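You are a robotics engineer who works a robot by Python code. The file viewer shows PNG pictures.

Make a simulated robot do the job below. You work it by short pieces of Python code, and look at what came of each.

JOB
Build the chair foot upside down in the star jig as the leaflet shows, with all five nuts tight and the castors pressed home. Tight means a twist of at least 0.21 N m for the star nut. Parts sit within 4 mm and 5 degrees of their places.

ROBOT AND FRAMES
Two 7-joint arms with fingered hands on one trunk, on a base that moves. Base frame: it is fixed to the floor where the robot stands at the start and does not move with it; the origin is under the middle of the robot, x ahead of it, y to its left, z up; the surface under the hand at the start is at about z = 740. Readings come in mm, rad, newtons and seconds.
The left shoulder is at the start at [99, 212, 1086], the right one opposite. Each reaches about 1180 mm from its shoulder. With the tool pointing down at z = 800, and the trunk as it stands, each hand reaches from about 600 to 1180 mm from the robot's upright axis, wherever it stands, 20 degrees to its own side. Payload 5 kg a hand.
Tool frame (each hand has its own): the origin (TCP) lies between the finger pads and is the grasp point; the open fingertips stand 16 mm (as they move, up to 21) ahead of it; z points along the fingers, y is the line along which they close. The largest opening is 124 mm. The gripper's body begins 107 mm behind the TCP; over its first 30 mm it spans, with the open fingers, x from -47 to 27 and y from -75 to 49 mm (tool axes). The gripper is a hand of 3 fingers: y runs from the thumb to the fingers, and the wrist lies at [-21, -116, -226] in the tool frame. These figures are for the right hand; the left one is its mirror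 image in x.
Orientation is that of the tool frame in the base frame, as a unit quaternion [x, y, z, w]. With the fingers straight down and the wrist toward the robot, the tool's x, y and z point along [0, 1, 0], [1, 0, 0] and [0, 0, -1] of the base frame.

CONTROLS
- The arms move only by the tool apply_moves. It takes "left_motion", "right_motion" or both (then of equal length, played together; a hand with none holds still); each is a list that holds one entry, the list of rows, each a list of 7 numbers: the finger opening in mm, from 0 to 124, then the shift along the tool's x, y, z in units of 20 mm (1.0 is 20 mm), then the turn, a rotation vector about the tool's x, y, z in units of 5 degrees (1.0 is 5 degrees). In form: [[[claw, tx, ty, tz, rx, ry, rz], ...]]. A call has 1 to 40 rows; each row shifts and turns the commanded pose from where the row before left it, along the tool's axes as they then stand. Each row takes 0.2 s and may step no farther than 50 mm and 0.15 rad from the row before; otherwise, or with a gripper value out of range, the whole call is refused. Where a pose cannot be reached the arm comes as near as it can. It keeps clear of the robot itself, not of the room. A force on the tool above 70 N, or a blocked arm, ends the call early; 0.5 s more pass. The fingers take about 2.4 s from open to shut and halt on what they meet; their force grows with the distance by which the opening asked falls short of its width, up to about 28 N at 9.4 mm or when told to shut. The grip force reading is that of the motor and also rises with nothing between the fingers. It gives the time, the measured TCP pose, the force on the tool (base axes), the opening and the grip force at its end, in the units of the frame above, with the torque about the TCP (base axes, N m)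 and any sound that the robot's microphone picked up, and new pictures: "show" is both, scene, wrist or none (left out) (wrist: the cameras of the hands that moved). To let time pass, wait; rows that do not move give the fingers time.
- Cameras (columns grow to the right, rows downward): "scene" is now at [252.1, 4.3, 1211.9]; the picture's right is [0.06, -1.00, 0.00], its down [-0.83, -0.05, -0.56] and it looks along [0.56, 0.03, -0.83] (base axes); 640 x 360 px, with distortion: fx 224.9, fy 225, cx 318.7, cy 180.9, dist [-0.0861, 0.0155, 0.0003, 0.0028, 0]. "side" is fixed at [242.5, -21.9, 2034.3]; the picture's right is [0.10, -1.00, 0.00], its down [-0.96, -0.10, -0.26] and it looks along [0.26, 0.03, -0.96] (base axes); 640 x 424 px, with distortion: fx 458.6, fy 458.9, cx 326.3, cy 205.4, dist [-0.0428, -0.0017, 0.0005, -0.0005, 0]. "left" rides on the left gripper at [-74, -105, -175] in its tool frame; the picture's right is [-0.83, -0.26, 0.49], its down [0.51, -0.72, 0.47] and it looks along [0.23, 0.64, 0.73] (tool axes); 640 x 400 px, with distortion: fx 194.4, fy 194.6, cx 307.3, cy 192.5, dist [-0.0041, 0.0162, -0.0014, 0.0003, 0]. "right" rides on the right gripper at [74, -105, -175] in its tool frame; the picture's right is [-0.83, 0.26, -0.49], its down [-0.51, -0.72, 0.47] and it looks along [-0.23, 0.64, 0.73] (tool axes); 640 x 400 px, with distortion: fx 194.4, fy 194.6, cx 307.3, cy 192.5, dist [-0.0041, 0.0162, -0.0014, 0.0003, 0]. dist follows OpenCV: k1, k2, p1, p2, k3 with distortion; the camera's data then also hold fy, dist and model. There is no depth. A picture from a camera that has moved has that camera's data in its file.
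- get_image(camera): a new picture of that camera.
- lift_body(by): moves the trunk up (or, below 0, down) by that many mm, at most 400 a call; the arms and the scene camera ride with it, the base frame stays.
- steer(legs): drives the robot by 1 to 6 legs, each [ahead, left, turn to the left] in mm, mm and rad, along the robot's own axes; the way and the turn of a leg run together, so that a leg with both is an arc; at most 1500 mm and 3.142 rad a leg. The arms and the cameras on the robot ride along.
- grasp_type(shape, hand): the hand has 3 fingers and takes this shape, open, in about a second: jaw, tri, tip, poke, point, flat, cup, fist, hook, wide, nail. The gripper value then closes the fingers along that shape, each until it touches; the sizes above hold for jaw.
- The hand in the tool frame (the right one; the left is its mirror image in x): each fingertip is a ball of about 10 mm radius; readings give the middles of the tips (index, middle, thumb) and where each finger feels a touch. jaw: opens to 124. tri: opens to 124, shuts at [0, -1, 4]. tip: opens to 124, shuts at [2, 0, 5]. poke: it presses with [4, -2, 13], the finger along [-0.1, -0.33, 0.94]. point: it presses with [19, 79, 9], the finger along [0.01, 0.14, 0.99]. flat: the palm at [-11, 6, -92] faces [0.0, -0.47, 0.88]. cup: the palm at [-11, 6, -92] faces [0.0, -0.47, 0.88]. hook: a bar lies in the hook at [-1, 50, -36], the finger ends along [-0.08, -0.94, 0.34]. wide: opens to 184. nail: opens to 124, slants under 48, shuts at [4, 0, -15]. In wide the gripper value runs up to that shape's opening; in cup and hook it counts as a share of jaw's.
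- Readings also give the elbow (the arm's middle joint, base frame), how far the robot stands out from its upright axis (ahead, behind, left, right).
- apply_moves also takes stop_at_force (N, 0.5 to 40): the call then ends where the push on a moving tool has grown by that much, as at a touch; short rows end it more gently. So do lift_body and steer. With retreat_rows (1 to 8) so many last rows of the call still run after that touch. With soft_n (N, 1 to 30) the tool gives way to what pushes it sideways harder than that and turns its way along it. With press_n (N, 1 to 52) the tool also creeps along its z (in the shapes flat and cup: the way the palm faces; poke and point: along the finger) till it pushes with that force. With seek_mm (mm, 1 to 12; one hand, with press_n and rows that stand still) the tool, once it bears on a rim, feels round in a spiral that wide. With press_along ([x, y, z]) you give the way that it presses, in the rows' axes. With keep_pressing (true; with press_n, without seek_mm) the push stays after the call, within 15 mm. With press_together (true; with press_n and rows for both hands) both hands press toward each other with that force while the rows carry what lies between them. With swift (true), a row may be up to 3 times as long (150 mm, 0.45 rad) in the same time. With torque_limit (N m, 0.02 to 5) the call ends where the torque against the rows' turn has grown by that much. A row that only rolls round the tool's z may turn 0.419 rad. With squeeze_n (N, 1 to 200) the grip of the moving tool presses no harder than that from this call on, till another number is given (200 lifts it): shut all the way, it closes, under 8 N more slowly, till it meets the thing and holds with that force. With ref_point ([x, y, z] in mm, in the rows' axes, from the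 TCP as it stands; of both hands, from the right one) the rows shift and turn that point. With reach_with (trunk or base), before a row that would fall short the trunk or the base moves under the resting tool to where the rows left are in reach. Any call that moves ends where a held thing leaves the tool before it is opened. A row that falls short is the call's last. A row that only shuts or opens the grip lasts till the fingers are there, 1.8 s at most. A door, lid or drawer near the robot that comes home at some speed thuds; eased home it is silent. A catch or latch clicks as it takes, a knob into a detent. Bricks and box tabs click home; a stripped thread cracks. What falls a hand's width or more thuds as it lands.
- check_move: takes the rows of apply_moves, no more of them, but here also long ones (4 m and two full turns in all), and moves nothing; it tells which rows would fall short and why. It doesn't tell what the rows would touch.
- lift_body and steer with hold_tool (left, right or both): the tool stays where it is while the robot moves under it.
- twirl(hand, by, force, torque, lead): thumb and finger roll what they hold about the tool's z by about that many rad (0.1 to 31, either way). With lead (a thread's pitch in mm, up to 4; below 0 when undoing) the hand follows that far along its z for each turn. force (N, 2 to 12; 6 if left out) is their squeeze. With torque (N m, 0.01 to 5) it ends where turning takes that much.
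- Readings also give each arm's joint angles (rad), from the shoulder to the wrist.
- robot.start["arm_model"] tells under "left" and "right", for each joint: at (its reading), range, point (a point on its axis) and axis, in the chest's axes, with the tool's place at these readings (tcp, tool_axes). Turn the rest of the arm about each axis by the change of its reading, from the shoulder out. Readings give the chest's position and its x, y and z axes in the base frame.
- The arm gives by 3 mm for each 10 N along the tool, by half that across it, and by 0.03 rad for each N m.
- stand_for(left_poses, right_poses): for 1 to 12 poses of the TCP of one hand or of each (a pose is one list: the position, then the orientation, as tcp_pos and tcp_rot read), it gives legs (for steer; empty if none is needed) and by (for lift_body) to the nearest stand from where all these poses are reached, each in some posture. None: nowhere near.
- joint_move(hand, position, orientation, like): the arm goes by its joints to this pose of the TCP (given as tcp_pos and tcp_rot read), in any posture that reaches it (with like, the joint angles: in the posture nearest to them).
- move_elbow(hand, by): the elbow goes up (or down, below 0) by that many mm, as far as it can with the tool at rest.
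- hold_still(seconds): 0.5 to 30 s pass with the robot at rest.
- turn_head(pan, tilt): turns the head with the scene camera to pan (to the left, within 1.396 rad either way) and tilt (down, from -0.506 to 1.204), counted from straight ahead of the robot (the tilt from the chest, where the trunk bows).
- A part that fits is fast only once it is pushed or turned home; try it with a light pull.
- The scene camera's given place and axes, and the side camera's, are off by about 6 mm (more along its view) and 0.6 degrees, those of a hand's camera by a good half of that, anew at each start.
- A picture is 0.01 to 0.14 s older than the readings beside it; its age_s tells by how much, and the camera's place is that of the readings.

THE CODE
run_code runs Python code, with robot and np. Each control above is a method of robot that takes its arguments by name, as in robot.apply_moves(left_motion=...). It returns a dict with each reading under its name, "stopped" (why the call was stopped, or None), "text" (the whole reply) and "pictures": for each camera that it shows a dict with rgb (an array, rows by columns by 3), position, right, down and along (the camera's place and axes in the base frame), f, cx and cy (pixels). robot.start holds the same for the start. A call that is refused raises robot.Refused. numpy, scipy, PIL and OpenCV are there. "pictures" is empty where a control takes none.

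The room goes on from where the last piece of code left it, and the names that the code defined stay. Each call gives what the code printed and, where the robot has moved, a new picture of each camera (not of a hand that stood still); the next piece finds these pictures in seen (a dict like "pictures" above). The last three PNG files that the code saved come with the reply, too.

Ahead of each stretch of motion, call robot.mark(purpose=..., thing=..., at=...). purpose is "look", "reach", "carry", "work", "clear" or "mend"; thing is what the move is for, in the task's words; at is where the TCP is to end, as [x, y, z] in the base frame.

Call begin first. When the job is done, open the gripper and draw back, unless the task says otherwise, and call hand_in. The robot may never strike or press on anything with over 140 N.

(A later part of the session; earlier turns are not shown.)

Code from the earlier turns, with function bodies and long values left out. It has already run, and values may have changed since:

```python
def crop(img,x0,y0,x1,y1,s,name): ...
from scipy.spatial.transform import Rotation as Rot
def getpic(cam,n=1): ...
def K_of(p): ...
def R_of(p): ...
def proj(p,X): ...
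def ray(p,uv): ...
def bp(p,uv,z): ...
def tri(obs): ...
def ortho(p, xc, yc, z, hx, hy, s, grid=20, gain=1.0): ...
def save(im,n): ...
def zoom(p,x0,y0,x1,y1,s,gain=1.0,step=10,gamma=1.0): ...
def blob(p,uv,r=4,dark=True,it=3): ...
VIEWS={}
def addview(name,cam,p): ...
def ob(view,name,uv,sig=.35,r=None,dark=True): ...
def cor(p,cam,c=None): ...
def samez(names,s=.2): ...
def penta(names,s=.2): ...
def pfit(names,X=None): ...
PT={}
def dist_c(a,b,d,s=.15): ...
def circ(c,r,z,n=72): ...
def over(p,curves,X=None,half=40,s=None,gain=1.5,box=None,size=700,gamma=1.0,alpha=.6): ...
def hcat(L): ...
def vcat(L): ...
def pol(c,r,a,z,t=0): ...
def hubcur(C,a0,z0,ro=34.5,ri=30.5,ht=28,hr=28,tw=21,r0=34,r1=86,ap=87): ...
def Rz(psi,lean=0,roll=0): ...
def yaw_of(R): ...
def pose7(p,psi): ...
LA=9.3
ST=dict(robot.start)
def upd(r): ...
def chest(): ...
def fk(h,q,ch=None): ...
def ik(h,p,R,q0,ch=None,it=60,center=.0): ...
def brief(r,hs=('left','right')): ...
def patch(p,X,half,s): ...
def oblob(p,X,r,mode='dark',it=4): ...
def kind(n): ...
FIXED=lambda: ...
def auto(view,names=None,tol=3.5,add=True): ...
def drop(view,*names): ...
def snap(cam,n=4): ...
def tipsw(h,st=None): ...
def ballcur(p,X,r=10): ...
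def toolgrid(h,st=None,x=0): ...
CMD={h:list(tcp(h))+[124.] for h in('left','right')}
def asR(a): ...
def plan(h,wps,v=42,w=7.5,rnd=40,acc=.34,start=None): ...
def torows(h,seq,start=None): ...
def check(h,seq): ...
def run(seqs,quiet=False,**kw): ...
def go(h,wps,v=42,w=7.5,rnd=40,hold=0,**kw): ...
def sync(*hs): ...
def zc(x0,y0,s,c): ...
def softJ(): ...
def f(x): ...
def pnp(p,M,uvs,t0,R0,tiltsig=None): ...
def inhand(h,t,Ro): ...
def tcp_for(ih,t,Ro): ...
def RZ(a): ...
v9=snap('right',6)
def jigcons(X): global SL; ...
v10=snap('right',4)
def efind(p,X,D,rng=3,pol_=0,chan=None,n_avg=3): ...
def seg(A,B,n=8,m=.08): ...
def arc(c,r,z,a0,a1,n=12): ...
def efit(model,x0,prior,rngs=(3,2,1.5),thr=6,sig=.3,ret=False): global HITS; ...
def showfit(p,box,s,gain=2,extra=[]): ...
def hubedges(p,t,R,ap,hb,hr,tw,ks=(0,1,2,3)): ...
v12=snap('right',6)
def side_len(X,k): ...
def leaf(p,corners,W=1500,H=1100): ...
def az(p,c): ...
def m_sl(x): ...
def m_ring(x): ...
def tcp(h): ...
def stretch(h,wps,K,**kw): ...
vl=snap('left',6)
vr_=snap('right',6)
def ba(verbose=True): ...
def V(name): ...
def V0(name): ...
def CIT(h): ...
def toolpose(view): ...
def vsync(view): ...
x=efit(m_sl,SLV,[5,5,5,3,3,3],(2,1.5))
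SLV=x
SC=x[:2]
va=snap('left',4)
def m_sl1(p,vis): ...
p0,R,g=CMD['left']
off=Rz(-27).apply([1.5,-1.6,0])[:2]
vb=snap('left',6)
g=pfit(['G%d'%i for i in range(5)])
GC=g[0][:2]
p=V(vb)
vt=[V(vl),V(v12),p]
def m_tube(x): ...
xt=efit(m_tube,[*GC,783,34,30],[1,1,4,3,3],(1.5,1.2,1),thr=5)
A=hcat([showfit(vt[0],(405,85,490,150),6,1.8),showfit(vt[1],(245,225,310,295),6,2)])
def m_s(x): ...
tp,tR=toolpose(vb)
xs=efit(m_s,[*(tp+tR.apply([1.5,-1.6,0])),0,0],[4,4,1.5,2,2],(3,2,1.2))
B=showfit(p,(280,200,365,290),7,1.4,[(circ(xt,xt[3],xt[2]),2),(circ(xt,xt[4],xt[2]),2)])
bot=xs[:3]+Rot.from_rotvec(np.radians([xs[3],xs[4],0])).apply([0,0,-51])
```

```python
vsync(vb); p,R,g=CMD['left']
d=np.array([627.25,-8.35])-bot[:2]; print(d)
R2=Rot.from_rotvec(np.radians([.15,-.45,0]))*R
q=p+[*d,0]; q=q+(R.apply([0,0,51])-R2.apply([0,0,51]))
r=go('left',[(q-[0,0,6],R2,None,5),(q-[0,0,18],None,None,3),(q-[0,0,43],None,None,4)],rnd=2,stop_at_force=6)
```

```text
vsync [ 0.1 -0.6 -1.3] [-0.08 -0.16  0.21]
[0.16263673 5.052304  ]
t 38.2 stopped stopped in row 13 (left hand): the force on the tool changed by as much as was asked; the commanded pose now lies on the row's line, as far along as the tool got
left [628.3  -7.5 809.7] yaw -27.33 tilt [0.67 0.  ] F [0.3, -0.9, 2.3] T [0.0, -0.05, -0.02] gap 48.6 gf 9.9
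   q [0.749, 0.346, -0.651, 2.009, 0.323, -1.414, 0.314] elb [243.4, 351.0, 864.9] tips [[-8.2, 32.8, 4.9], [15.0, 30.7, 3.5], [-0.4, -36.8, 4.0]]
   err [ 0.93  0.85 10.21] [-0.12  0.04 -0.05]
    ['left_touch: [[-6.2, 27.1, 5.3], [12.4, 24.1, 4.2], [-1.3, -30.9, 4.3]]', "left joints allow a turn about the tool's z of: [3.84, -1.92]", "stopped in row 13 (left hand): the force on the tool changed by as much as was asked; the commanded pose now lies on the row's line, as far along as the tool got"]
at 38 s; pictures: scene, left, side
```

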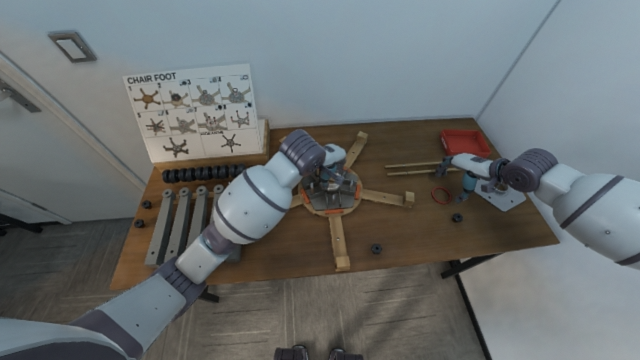

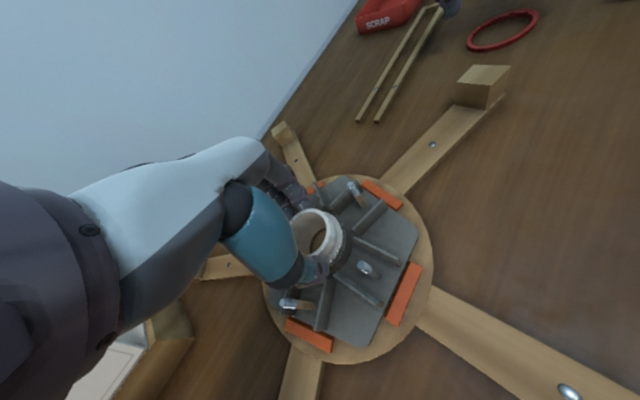

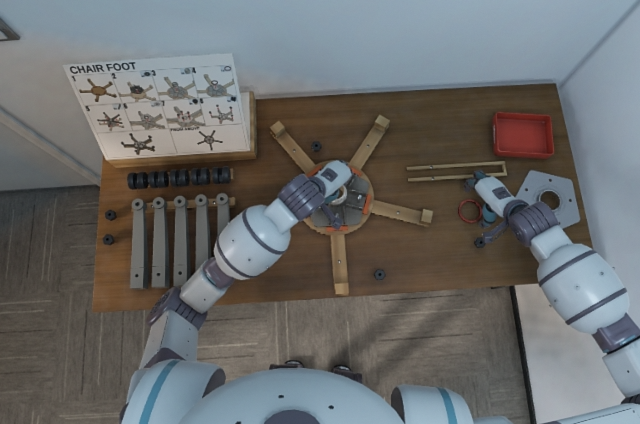

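```python
c=[627.3,-8.3]
cur=[circ(c,29.8,778.6),circ(c,29.8,758),circ(c,26,758),circ(c,26,750.3)]
save(hcat([over(V(vl),cur,box=(410,88,485,145),s=10,gain=2.2,alpha=.35),over(V(v12),cur,box=(245,228,305,290),s=10,gain=2.6,alpha=.35)]),'a.png')
```

```text
at 38 s; pictures: a.png
```

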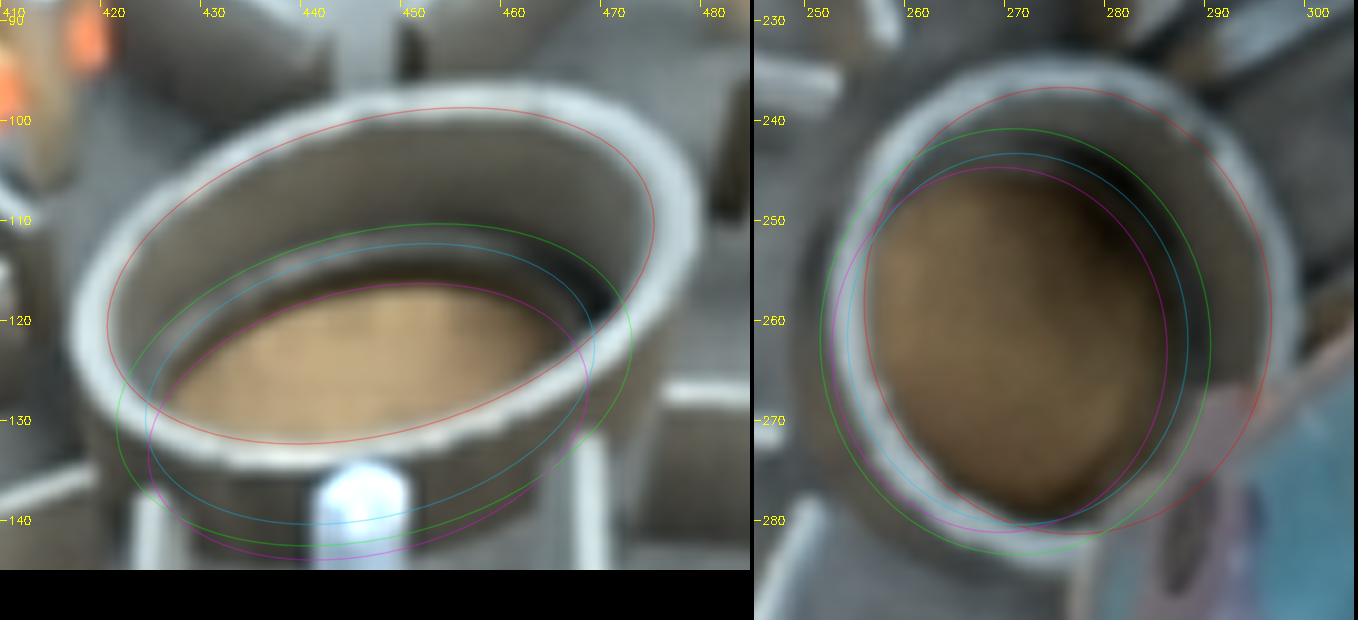

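```python
def chk(h,poses):
    sync0=list(tcp(h))+[60]; seq=[]; pp,RR=sync0[0],sync0[1]; y0=yaw_of(RR)
    for p,psi in poses:
        n=int(np.ceil(abs(psi-y0)/45+1e-6))
        for k in range(1,n+1): seq.append((pp+(np.array(p,float)-pp)*k/n,Rz(y0+(psi-y0)*k/n),60))
        pp=np.array(p,float); y0=psi
    t=robot.check_move(**{h+'_motion':[torows(h,seq,sync0)]})['text']
    return '%d rows: '%len(seq)+t.split('\n'+h+' fingertips')[0]
GA=-171.05
def legg(i,z,d=55): return pol(PT['Ls%d'%i],d,LA,z)
def legt(k,z,d=55): return pol(GC,70+d,GA+72*k,z)
for i,k,psi0,psi1 in[(4,3,-80.7,-45),(3,4,-80.7,27),(2,0,-80.7,99),(2,0,99.3,-81),(0,1,99.3,-9),(1,2,-80.7,-117),(1,1,-80.7,-189)]:
    print('left',i,k,psi0,psi1,chk('left',[([600,100,880],-27),(legg(i,850),psi0),(legg(i,768),psi0),(legg(i,860),psi0),(legt(k,860),psi1),(legt(k,788),psi1)]))
for i,k,psi0,psi1 in[(0,1,99.3,-9),(1,2,99.3,63),(2,0,99.3,-81),(2,0,99.3,279)]:
    print('right',i,k,psi0,psi1,chk('right',[([600,-100,880],30),(legg(i,850),psi0),(legg(i,768),psi0),(legg(i,860),psi0),(legt(k,860),psi1),(legt(k,788),psi1)]))
```

```text
left 4 3 -80.7 -45 7 rows: every row is in reach
left 3 4 -80.7 27 9 rows: every row is in reach
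left 2 0 -80.7 99 10 rows: left hand would fall short: row 7, 8, 9, 10 (row 7: joint 4 at its end (1 is at the shoulder); short by 61.0 mm and 0.419 rad; another posture of the arm reaches the last pose; with reach_with the robot looks for a place from which the rows are in reach)
left 2 0 99.3 -81 12 rows: left hand would fall short: row 8, 9, 10 (row 8: joint 4 at its end (1 is at the shoulder); short by 69.0 mm and 0.506 rad; another posture of the arm reaches the last pose; with reach_with the robot looks for a place from which the rows are in reach)
left 0 1 99.3 -9 10 rows: every row is in reach
left 1 2 -80.7 -117 7 rows: every row is in reach
left 1 1 -80.7 -189 9 rows: every row is in reach
right 0 1 99.3 -9 9 rows: right hand would fall short: row 2, 3, 4, 5, 6, 7 (row 2: the arm would meet the other arm; short by 115.0 mm and 0.332 rad; another posture of the arm reaches the last pose; with reach_with the robot looks for a place from which the rows are in reach)
right 1 2 99.3 63 7 rows: right hand would fall short: row 2, 3, 4, 5, 6 (row 2: the arm would meet the other arm; short by 145.0 mm and 0.367 rad; another posture of the arm reaches the last pose; with reach_with the robot looks for a place from which the rows are in reach)
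right 2 0 99.3 -81 11 rows: right hand would fall short: row 2, 3, 4, 5, 6, 7, 8, 9, 10, 11 (row 2: the arm would meet the other arm; short by 173.0 mm and 0.384 rad; the last pose is in reach with the trunk moved by -200.0 mm; with reach_with the robot looks for a place from which the rows are in reach)
right 2 0 99.3 279 10 rows: right hand would fall short: row 2, 3, 4, 5, 6, 7, 8, 9, 10 (row 2: the arm would meet the other arm; short by 173.0 mm and 0.384 rad; the last pose is in reach with the trunk moved by -200.0 mm; with reach_with the robot looks for a place from which the rows are in reach)
at 38 s; pictures: scene, side
```

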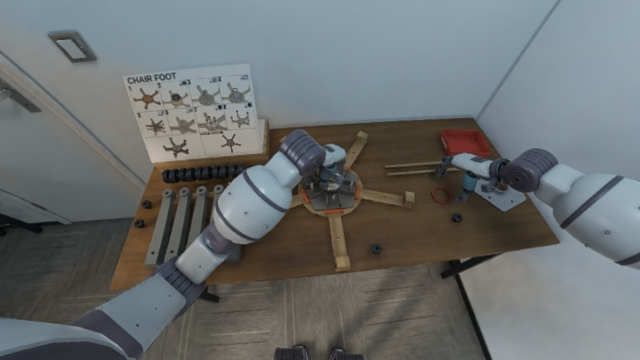

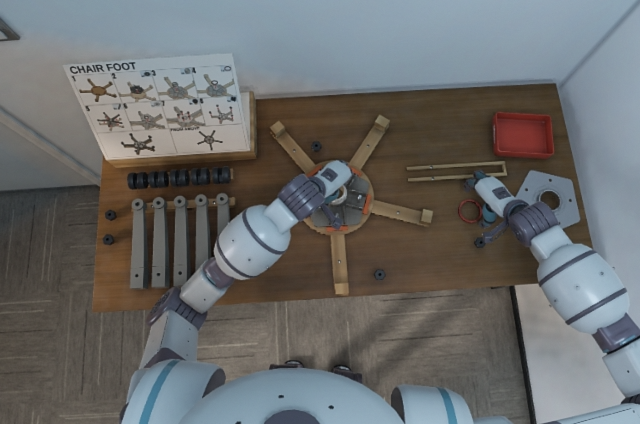

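```python
sync('left'); p,R,g=CMD['left']
robot.mark(purpose='clear',thing='sleeve',at=(p+[0,0,60]).tolist())
r=run({'left':[(p,R,72)]},quiet=True,squeeze_n=200); print(ST['left_finger_gap'],ST['left_wrist_force'])
r=go('left',[(p+[0,0,60],None,None,20)])
vd=snap('left',6)
save(zoom(V(vd),260,180,440,350,7,1.6),'a.png')
pr=V(vr_)
def m_r(x):
    a=az(pr,x[:2]); L=[]
    for r_,pl in((x[2],0),(x[3],0)):
        L.append((pr,*arc(x,r_,741.6,-80,170,30),dict(chan=(1,-1.2,0))))
    return L
xr=efit(m_r,[624,-406,36,29.7],[4,4,3,3],(2,1.5,1.2),thr=4)
save(showfit(pr,(245,210,320,285),10,1.8),'b.png')
```

```text
71.5 [0.7, -0.8, -0.1]
t 41.0 stopped None
left [627.6  -7.7 868.7] yaw -27.33 tilt [0.67 0.  ] F [0.8, -0.6, 0.4] T [-0.01, 0.01, -0.01] gap 71.6 gf 0.0
   q [0.812, 0.332, -0.625, 2.075, 0.363, -1.539, 0.328] elb [266.7, 348.6, 876.4] tips [[-7.4, 46.8, 4.7], [15.1, 45.2, 4.6], [-0.1, -48.2, 4.8]]
   err [-0.7 -0.2 -1. ] [ 0.  0. -0.]
    ["left joints allow a turn about the tool's z of: [3.84, -1.571]"]
efit n 59 med 0.25 out 0 x [ 625.43 -406.44   35.62   28.4 ] sd [0.12 0.15 0.14 0.12]
at 41 s; pictures: scene, left, side, a.png, b.png
```

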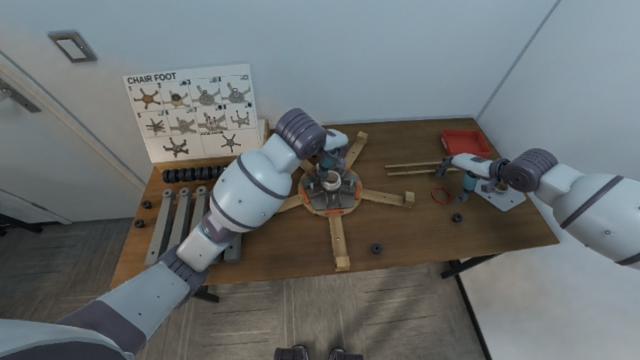

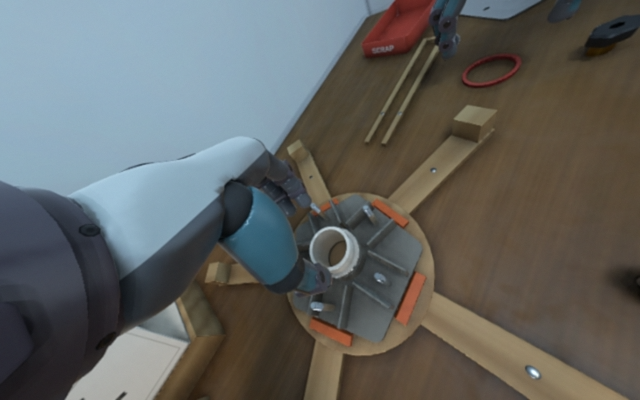

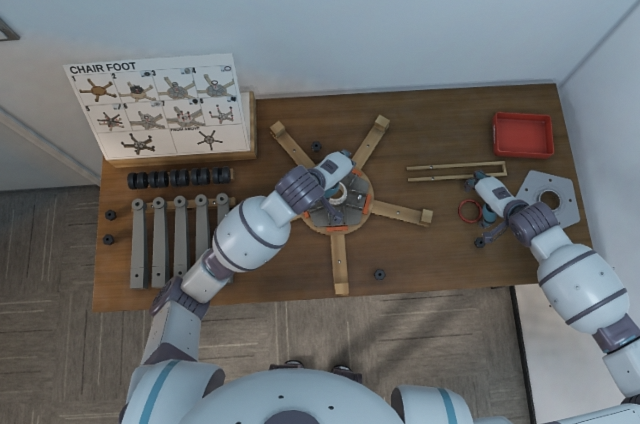

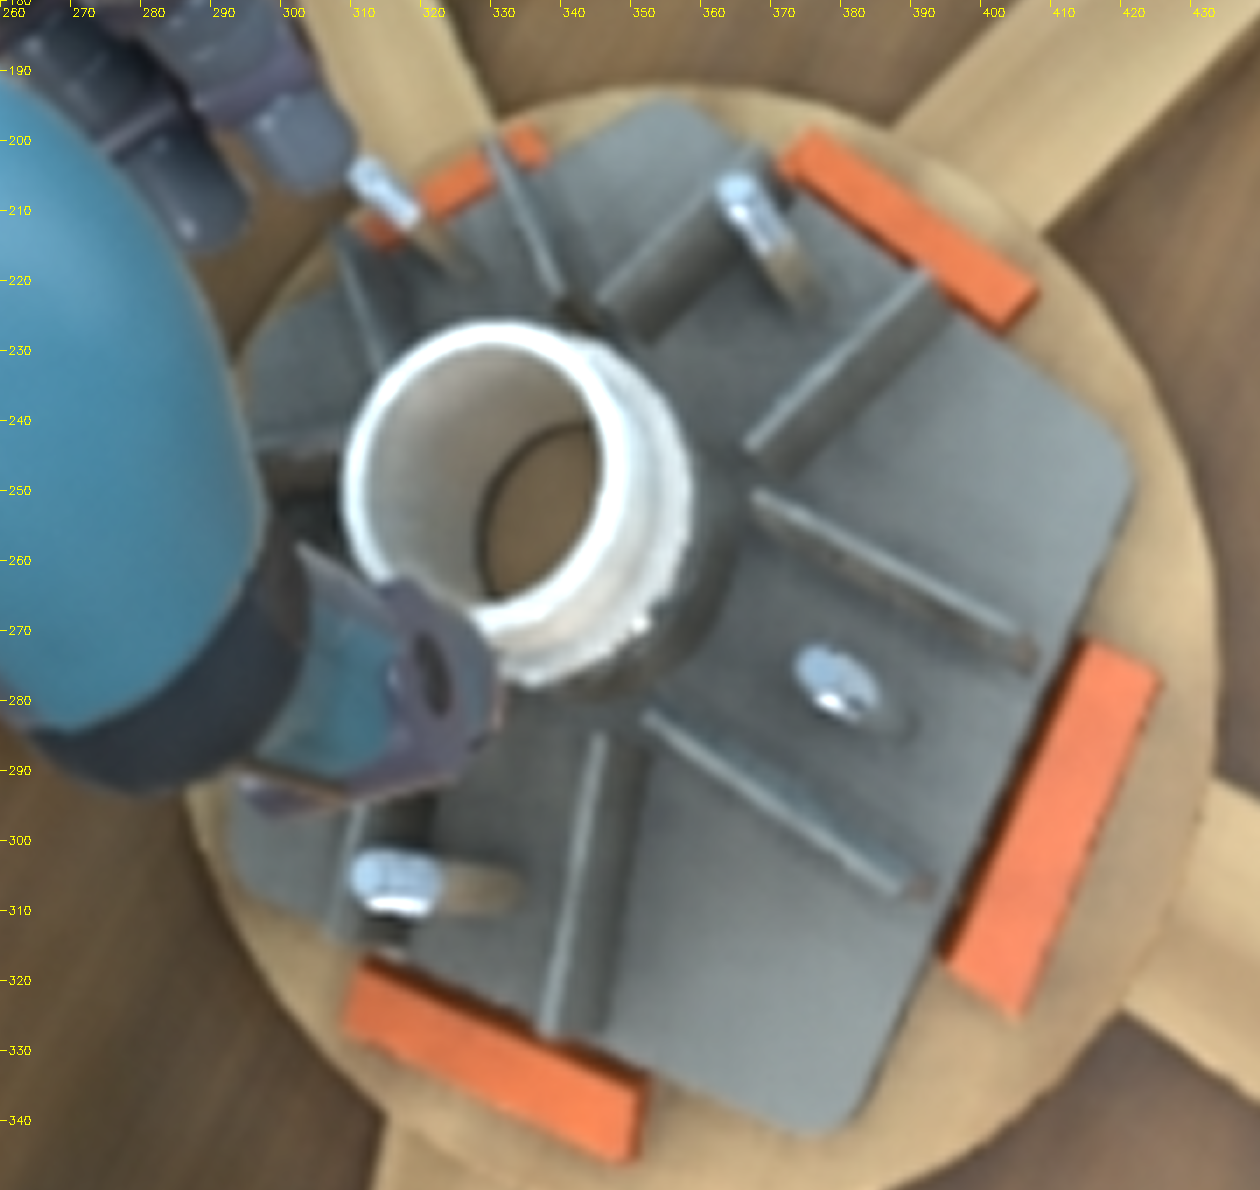

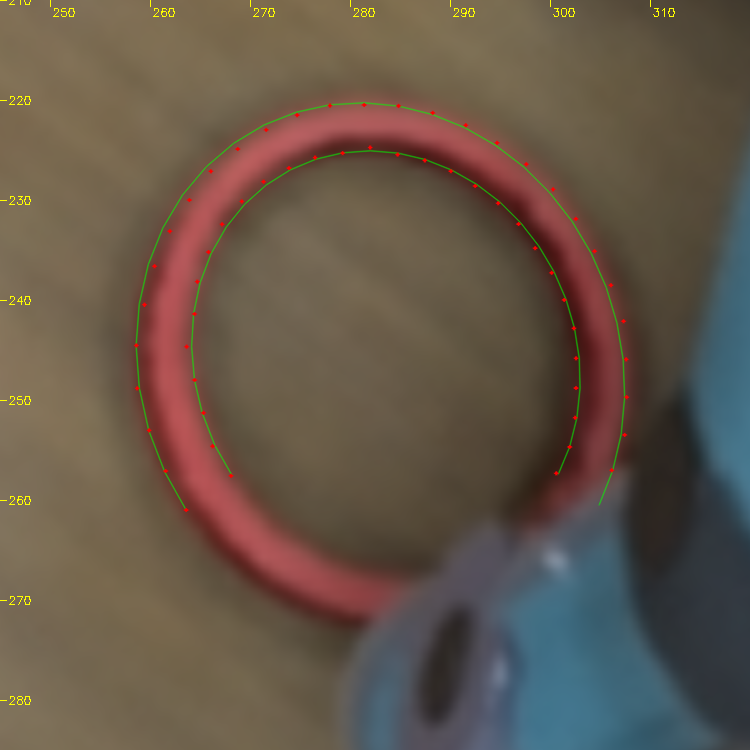

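```python
for n,c in dict(G1=(737,188),G0=(815,670),G4=(372,879),G2=(366,172),S1b=(812,127),S1a=(1040,292),S0b=(1162,680),S0a=(1021,1020),S4b=(630,1163),S4a=(341,1026)).items():
    ob(vd,n,zc(260,180,7,c),.3 if n[0]=='G' else .5)
auto(vd,['J0','J1','J2'],tol=6); ba([vd])
print(pfit(['G%d'%i for i in range(5)]))
RC=xr[:2]
vsync(vr_); vsync(vd)
g=np.array([*RC,762])-Rz(20).apply([-1.7,1,0])
sl=plan('left',[([520,330,885],-62,None),(legg(4,835),-80.7,42)],rnd=90)
sr=stretch('right',[(g,20,80)],len(sl)-2)
print(len(sl),len(sr),check('left',sl))
robot.mark(purpose='reach',thing='ring',at=[*RC.tolist(),754])
r=run({'left':sl,'right':sr})
p,R,g_=CMD['right']
r=run({'right':[(p-[0,0,1.5*k],R,80) for k in range(1,9)]},stop_at_force=3)
ve=snap('right',4)
save(zoom(V(ve),250,170,370,310,8,1.8),'a.png')
```

```text
left21 rms 0.39 dpos(base) [-0.1 -1.2  1.3] [-0.4 -0.1  0.1] [('G0', [1.0, -0.2])]
scene [-1.2  1.5  5.2] [ 0.37 -0.17 -0.42]
side [ 0.3 -0.9 -2.6] [ 0.2  -0.01  0.02]
left [ 1.1  0.1 -1.1] [-0.02 -0.19  0.07]
right [-0.7  1.4 -3.8] [-0.01  0.   -0.1 ]
cost 117.3
(array([627.13,  -8.38, 815.22]), np.float64(70.0), array([-171.06,  -99.05,  -27.04,   44.99,  116.99]))
vsync [-1.3 -1.   0.6] [-0.04  0.01  0.03]
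vsync [-0.5  0.6  0.8] [ 0.02  0.2  -0.06]
17 12 every row is in reach
left fingertips at the last pose, as now bent (base frame): [[393.0, 475.0, 831.0], [416.0, 479.0, 832.0], [385.0, 569.0, 832.0]]
t 44.9 stopped None
left [393.  520.4 835.9] yaw -80.60 tilt [ 0.24 -0.1 ] F [-0.1, -0.4, 0.1] T [-0.01, -0.02, 0.01] gap 44.0 gf 0.0
   q [-0.204, 1.018, 0.518, 1.922, 1.731, -1.45, -1.395] elb [-50.4, 630.2, 1074.6] tips [[-8.5, 30.6, 4.8], [16.3, 30.9, 3.4], [0.1, -32.0, 3.4]]
right [ 625.8 -404.2  762.2] yaw 20.04 tilt [0.07 0.09] F [0.5, 0.4, 0.9] T [0.0, 0.01, -0.03] gap 80.3 gf 0.2
   q [0.724, 1.222, -0.745, 1.866, 0.941, -0.677, 0.295] elb [142.4, -650.2, 1118.5] tips [[8.0, 48.4, 6.1], [-14.9, 50.6, 5.4], [0.2, -51.1, 4.3]]
   err [-1.41 -2.28  0.9 ] [-0.1  -0.24  0.1 ]
   err [1.9  0.98 0.2 ] [ 0.09 -0.07  0.04]
    ["left joints allow a turn about the tool's z of: [2.269, -6.283]", "right joints allow a turn about the tool's z of: [2.618, -3.316]"]
t 46.9 stopped stopped in row 7 (right hand): the force on the tool changed by as much as was asked; the commanded pose now lies on the row's line, as far along as the tool got
right [ 624.6 -403.2  756.9] yaw 20.04 tilt [0.16 0.03] F [-1.2, 1.1, 2.8] T [-0.01, -0.06, 0.0] gap 80.3 gf 0.0
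   q [0.719, 1.213, -0.747, 1.859, 0.932, -0.67, 0.293] elb [146.1, -652.2, 1111.1] tips [[8.9, 50.4, 5.0], [-15.6, 49.6, 4.7], [0.2, -51.1, 4.3]]
   err [0.7  1.98 6.9 ] [ 0.03 -0.16  0.04]
    ['right_touch: [-, [-10.0, 48.8, 17.6], -]', "right joints allow a turn about the tool's z of: [2.618, -3.316]", "stopped in row 7 (right hand): the force on the tool changed by as much as was asked; the commanded pose now lies on the row's line, as far along as the tool got"]
at 47 s; pictures: scene, right, left, side, a.png
```

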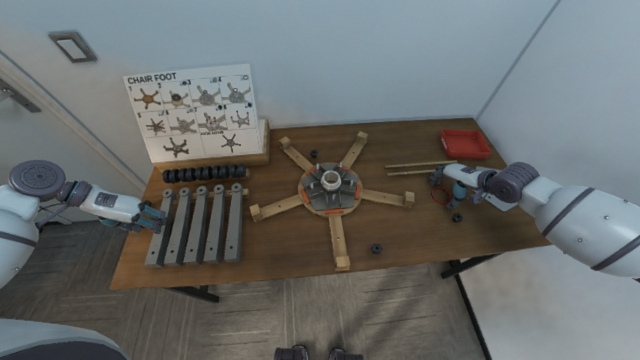

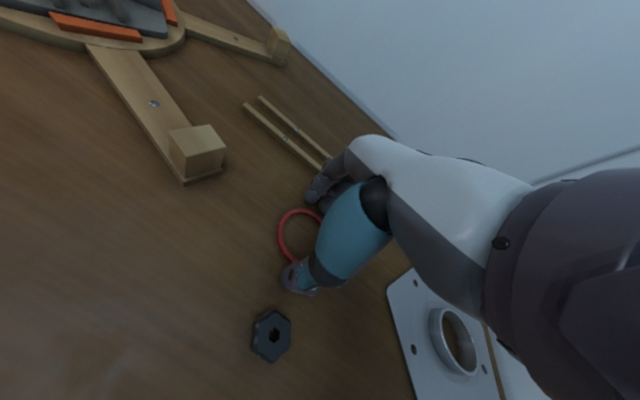

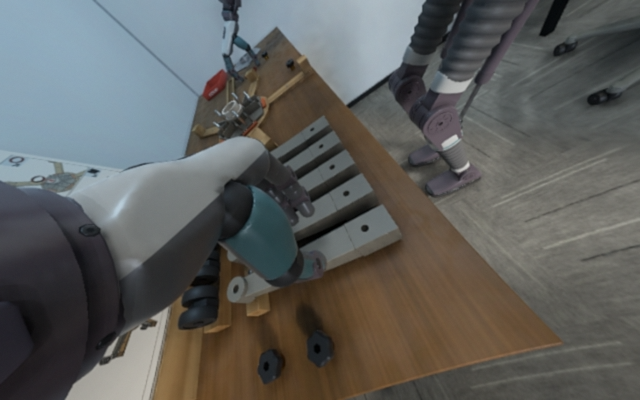

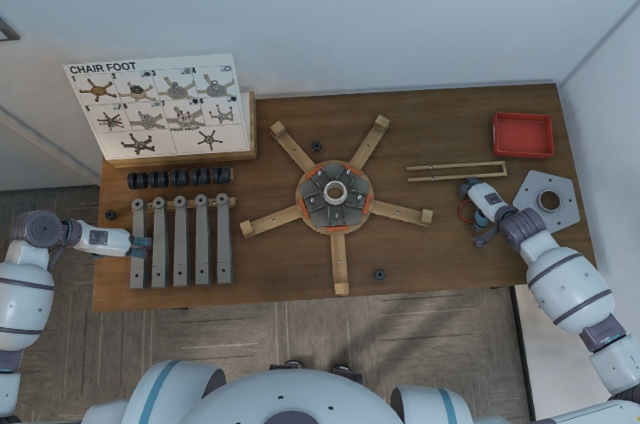

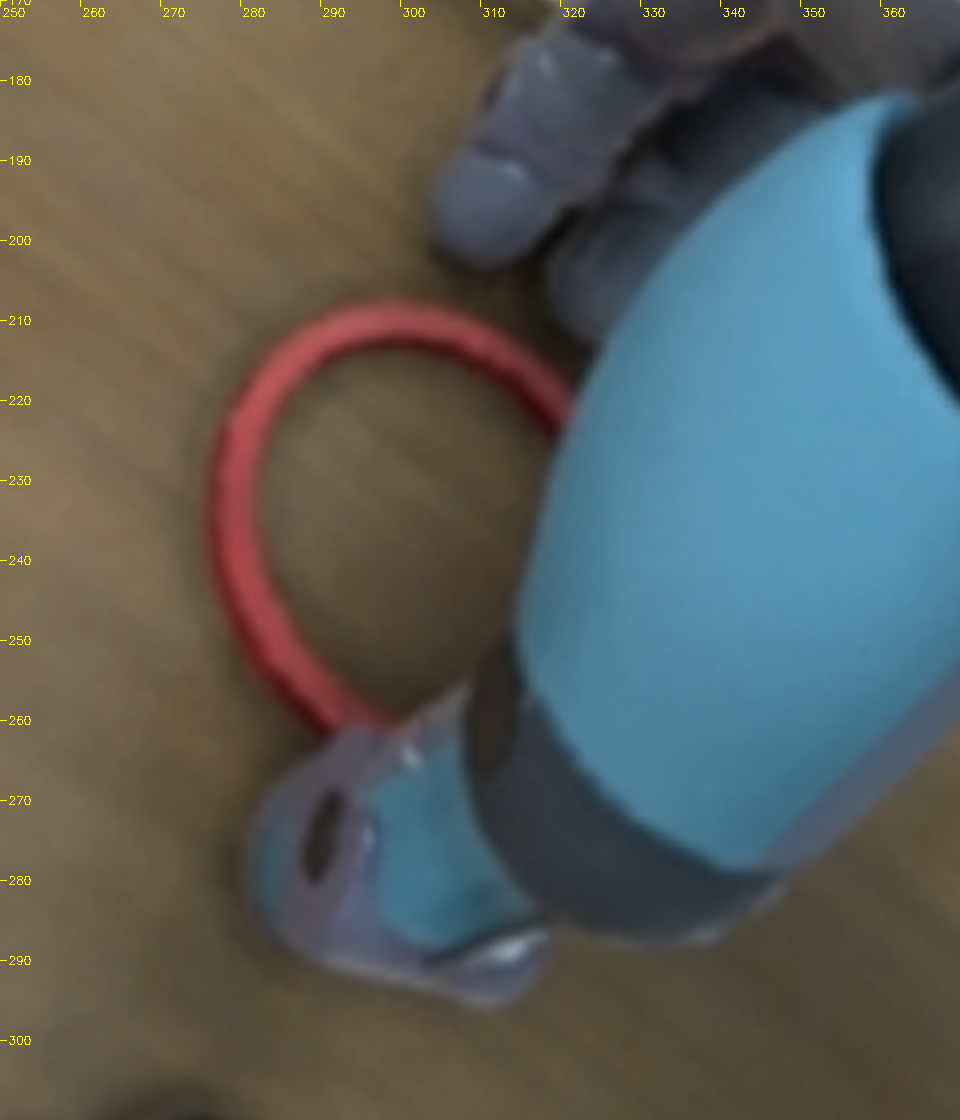

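```python
sync('right'); p,R,g_=CMD['right']
r=run({'right':[(p,R,80)]*3},press_n=8)
```

```text
t 47.9 stopped None
right [ 625.7 -403.8  756.3] yaw 20.04 tilt [0.07 0.09] F [-0.7, -0.3, 8.2] T [-0.01, -0.06, 0.0] gap 80.2 gf 0.0
   q [0.721, 1.211, -0.749, 1.855, 0.935, -0.674, 0.29] elb [146.4, -649.7, 1112.4] tips [[8.9, 50.4, 5.0], [-16.6, 48.7, 3.8], [0.2, -51.1, 4.3]]
   err [ 1.1 -0.6 -0.6] [0.07 0.09 0.  ]
    ['right_touch: [[14.0, 53.4, 15.9], [-10.9, 49.1, 15.7], [4.5, -57.6, 14.8]]', "right joints allow a turn about the tool's z of: [2.618, -3.316]"]
at 48 s; pictures: scene, side
```

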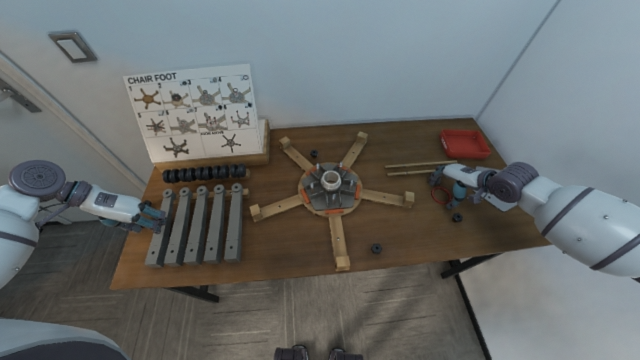

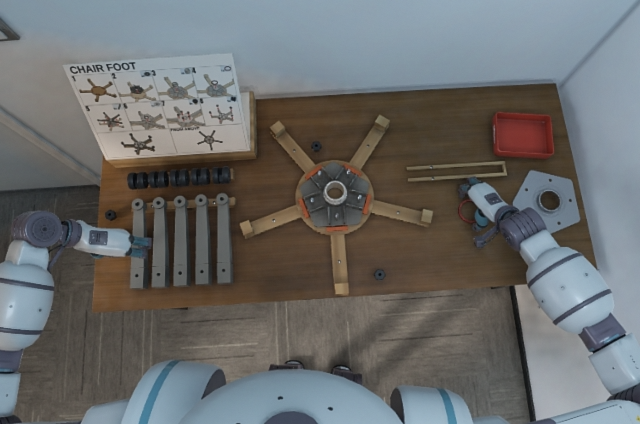

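```python
sync('right'); p,R,g_=CMD['right']
r=run({'right':[(p,R,50)]*3},press_n=4,squeeze_n=7)
vf=snap('right',4)
save(zoom(V(vf),250,170,370,310,8,1.8),'a.png')
```

```text
t 49.1 stopped None
right [ 625.4 -403.8  756.8] yaw 20.04 tilt [0. 0.] F [-1.7, -0.1, 4.8] T [0.02, 0.14, -0.01] gap 58.6 gf 5.2
   q [0.721, 1.211, -0.747, 1.857, 0.935, -0.675, 0.291] elb [146.4, -649.7, 1112.4] tips [[7.9, 35.9, 4.3], [-15.8, 35.6, 5.1], [0.3, -44.4, 4.2]]
   err [-0.3  0.   0.5] [-0.09  0.07  0.  ]
    ['right_touch: [[11.0, 35.1, 12.5], [-12.7, 29.1, 10.5], [1.9, -42.4, 12.4]]', "right joints allow a turn about the tool's z of: [2.618, -3.316]"]
at 49 s; pictures: scene, right, side, a.png
```

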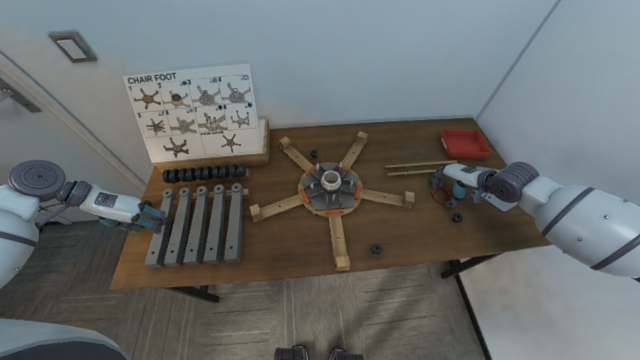

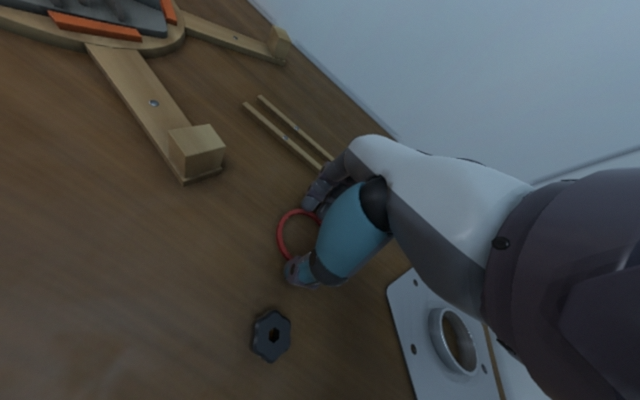

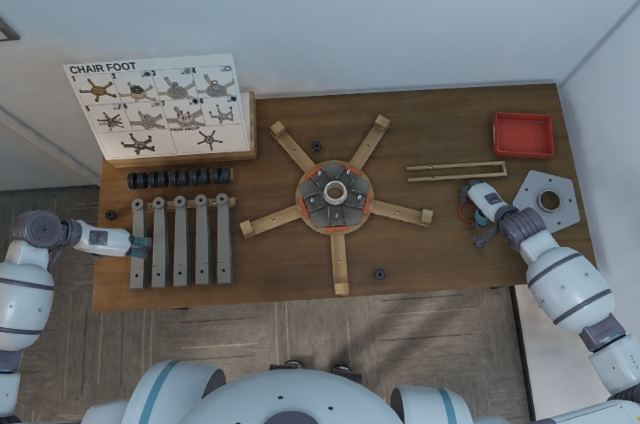

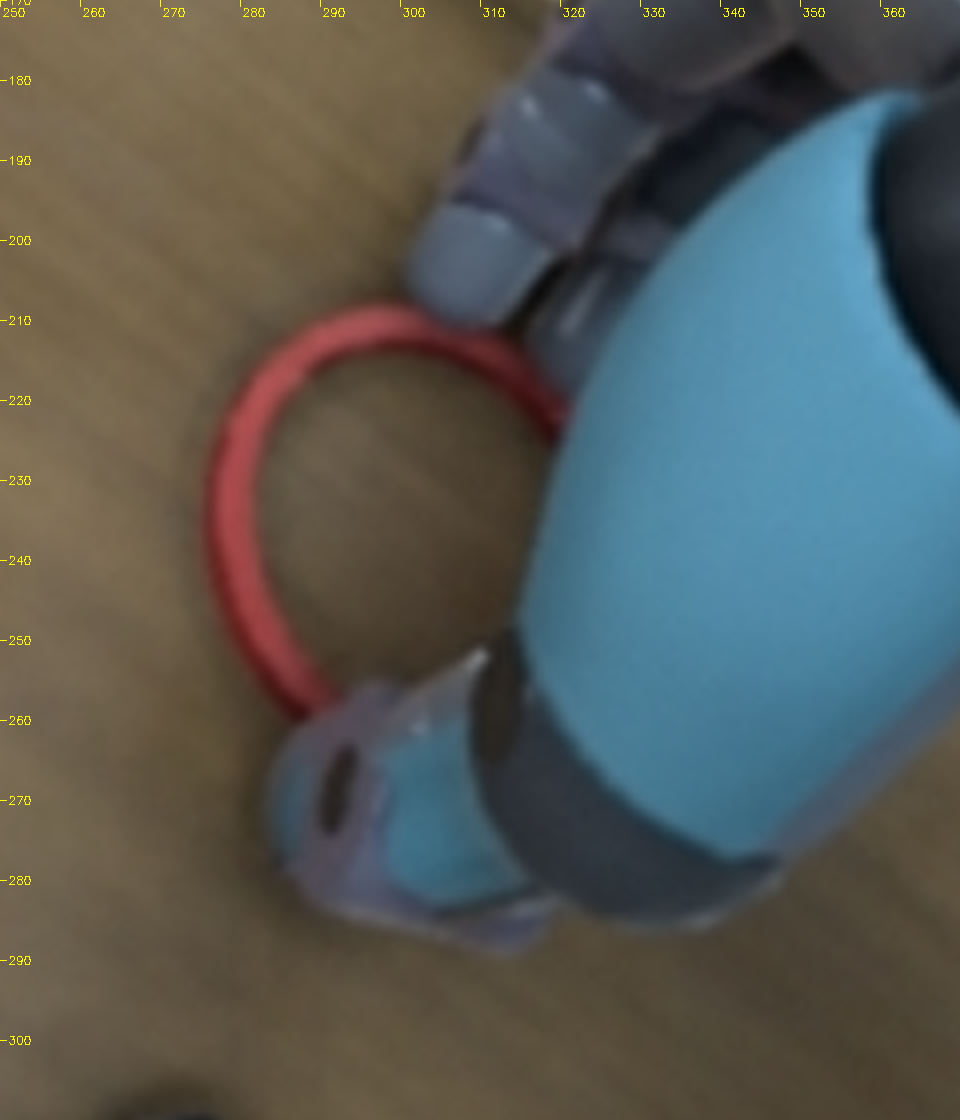

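```python
sync('right'); p,R,g_=CMD['right']
robot.mark(purpose='carry',thing='ring',at=[627,-8,808])
r=run({'right':[(p+[0,0,z],R,50) for z in(2,5,10,16,22)]})
vg=snap('right',4)
save(zoom(V(vg),250,170,370,310,8,1.8),'a.png')
```

```text
t 50.5 stopped stopped in row 5 (right hand): the held thing left the tool; the commanded pose is now the measured one
right [ 625.1 -404.4  766.2] yaw 20.04 tilt [0.07 0.09] F [0.8, 0.4, 0.7] T [0.02, -0.01, -0.03] gap 49.6 gf 0.1
   q [0.723, 1.225, -0.738, 1.871, 0.946, -0.682, 0.293] elb [145.6, -650.2, 1118.8] tips [[8.9, 34.6, 5.0], [-15.3, 34.4, 4.4], [0.2, -36.2, 3.2]]
   err [ -0.3  -0.6 -12.6] [ 0.09 -0.07 -0.  ]
    ["right joints allow a turn about the tool's z of: [2.618, -3.316]", 'stopped in row 5 (right hand): the held thing left the tool; the commanded pose is now the measured one']
at 51 s; pictures: scene, right, side, a.png
```

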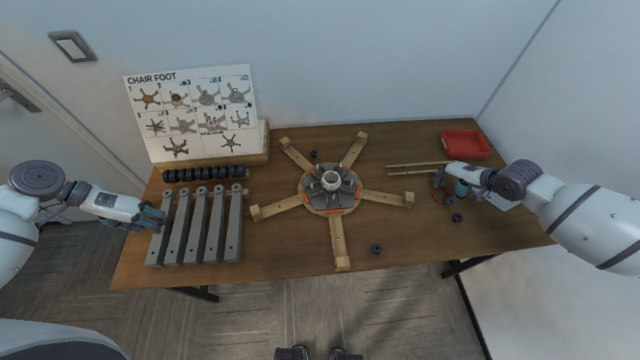

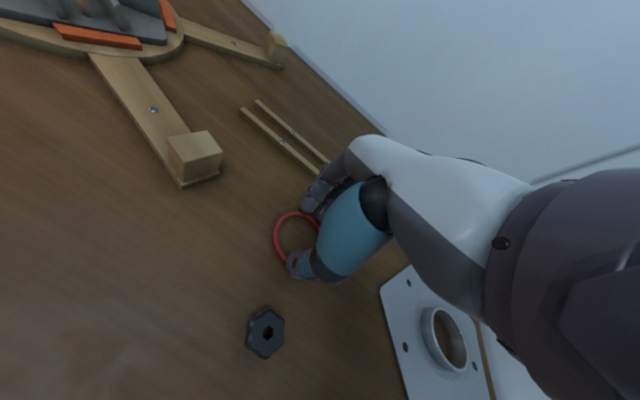

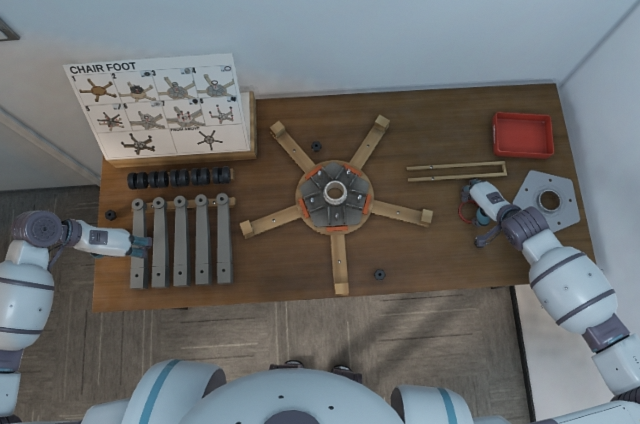

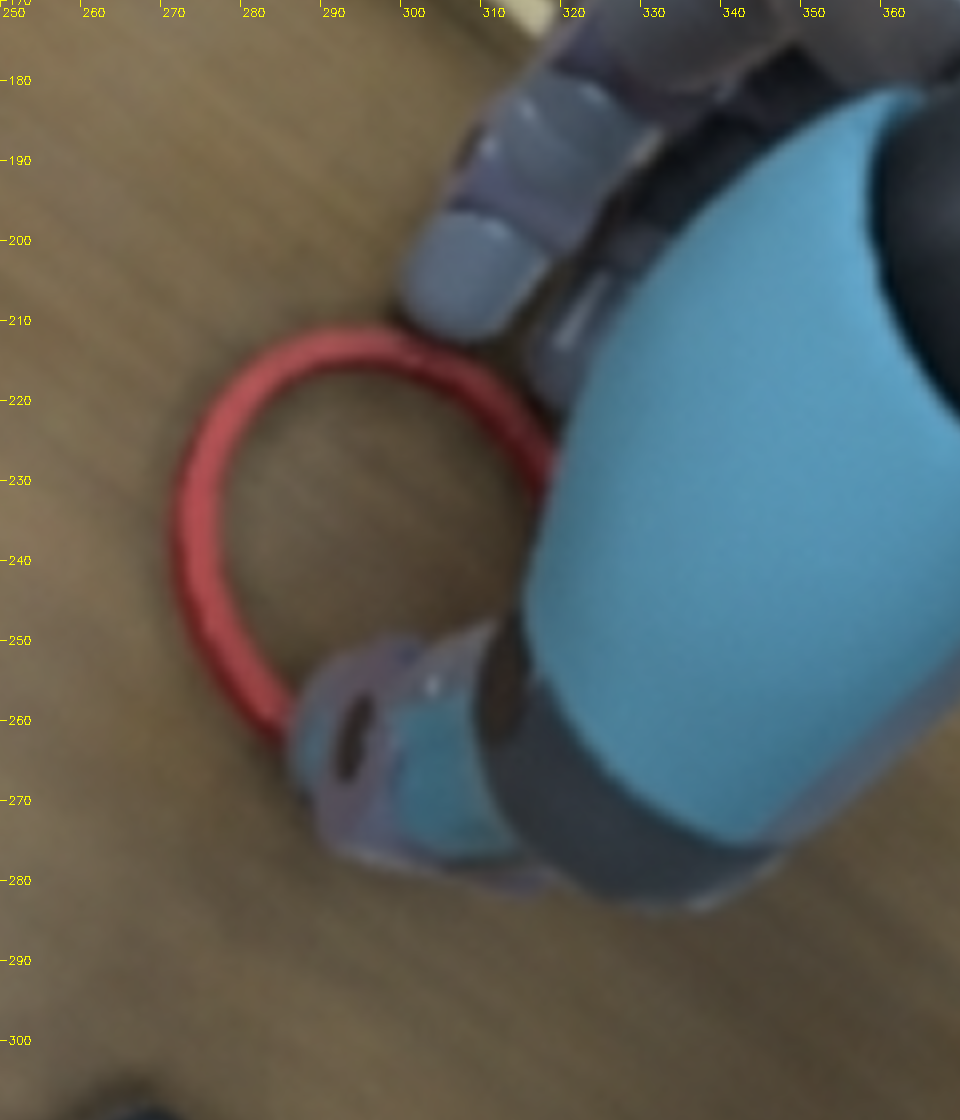

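```python
sync('right'); p,R,g_=CMD['right']
A=pol(RC,32,20,790)
robot.mark(purpose='mend',thing='ring',at=pol(RC,32,20,745).tolist())
r=go('right',[(A-Rz(20).apply([4,0,0]),None,None)],v=25,quiet=True)
r=robot.grasp_type(shape='nail',hand='right'); brief(r,['right'])
p,R,g_=CMD['right']
r=run({'right':[(p,R,18)]*2},squeeze_n=200)
vh=snap('right',6); vc=snap('scene',6)
save(hcat([zoom(V(vh),230,130,400,330,5,1.8),over(V(vc),toolgrid('right'),box=(410,140,510,230),s=7,gain=1.8,alpha=.25)]),'a.png')
```

```text
t 52.7 stopped None
right [ 657.9 -399.6  789.4] yaw 20.04 tilt [0.07 0.09] F [0.8, -0.4, 0.2] T [-0.01, -0.02, -0.01] gap 113.0 gf 0.1
   q [0.799, 1.182, -0.731, 1.838, 0.991, -0.757, 0.246] elb [164.9, -645.0, 1108.4] tips [[-0.1, 71.0, 3.8], [-12.4, -3.8, -52.9], [-0.3, -69.7, 3.0]]
t 55.3 stopped None
right [ 657.9 -399.6  789.3] yaw 20.04 tilt [0.07 0.09] F [-0.9, 0.3, 0.0] T [0.04, 0.0, 0.01] gap 18.0 gf 0.0
   q [0.799, 1.182, -0.731, 1.838, 0.991, -0.757, 0.244] elb [164.9, -645.0, 1108.4] tips [[5.2, 17.4, -15.0], [-13.0, -3.4, -58.1], [3.1, -20.1, -16.9]]
   err [ 1.04 -0.35 -0.7 ] [0. 0. 0.]
    ["right joints allow a turn about the tool's z of: [2.618, -3.142]"]
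at 55 s; pictures: scene, right, side, a.png
```

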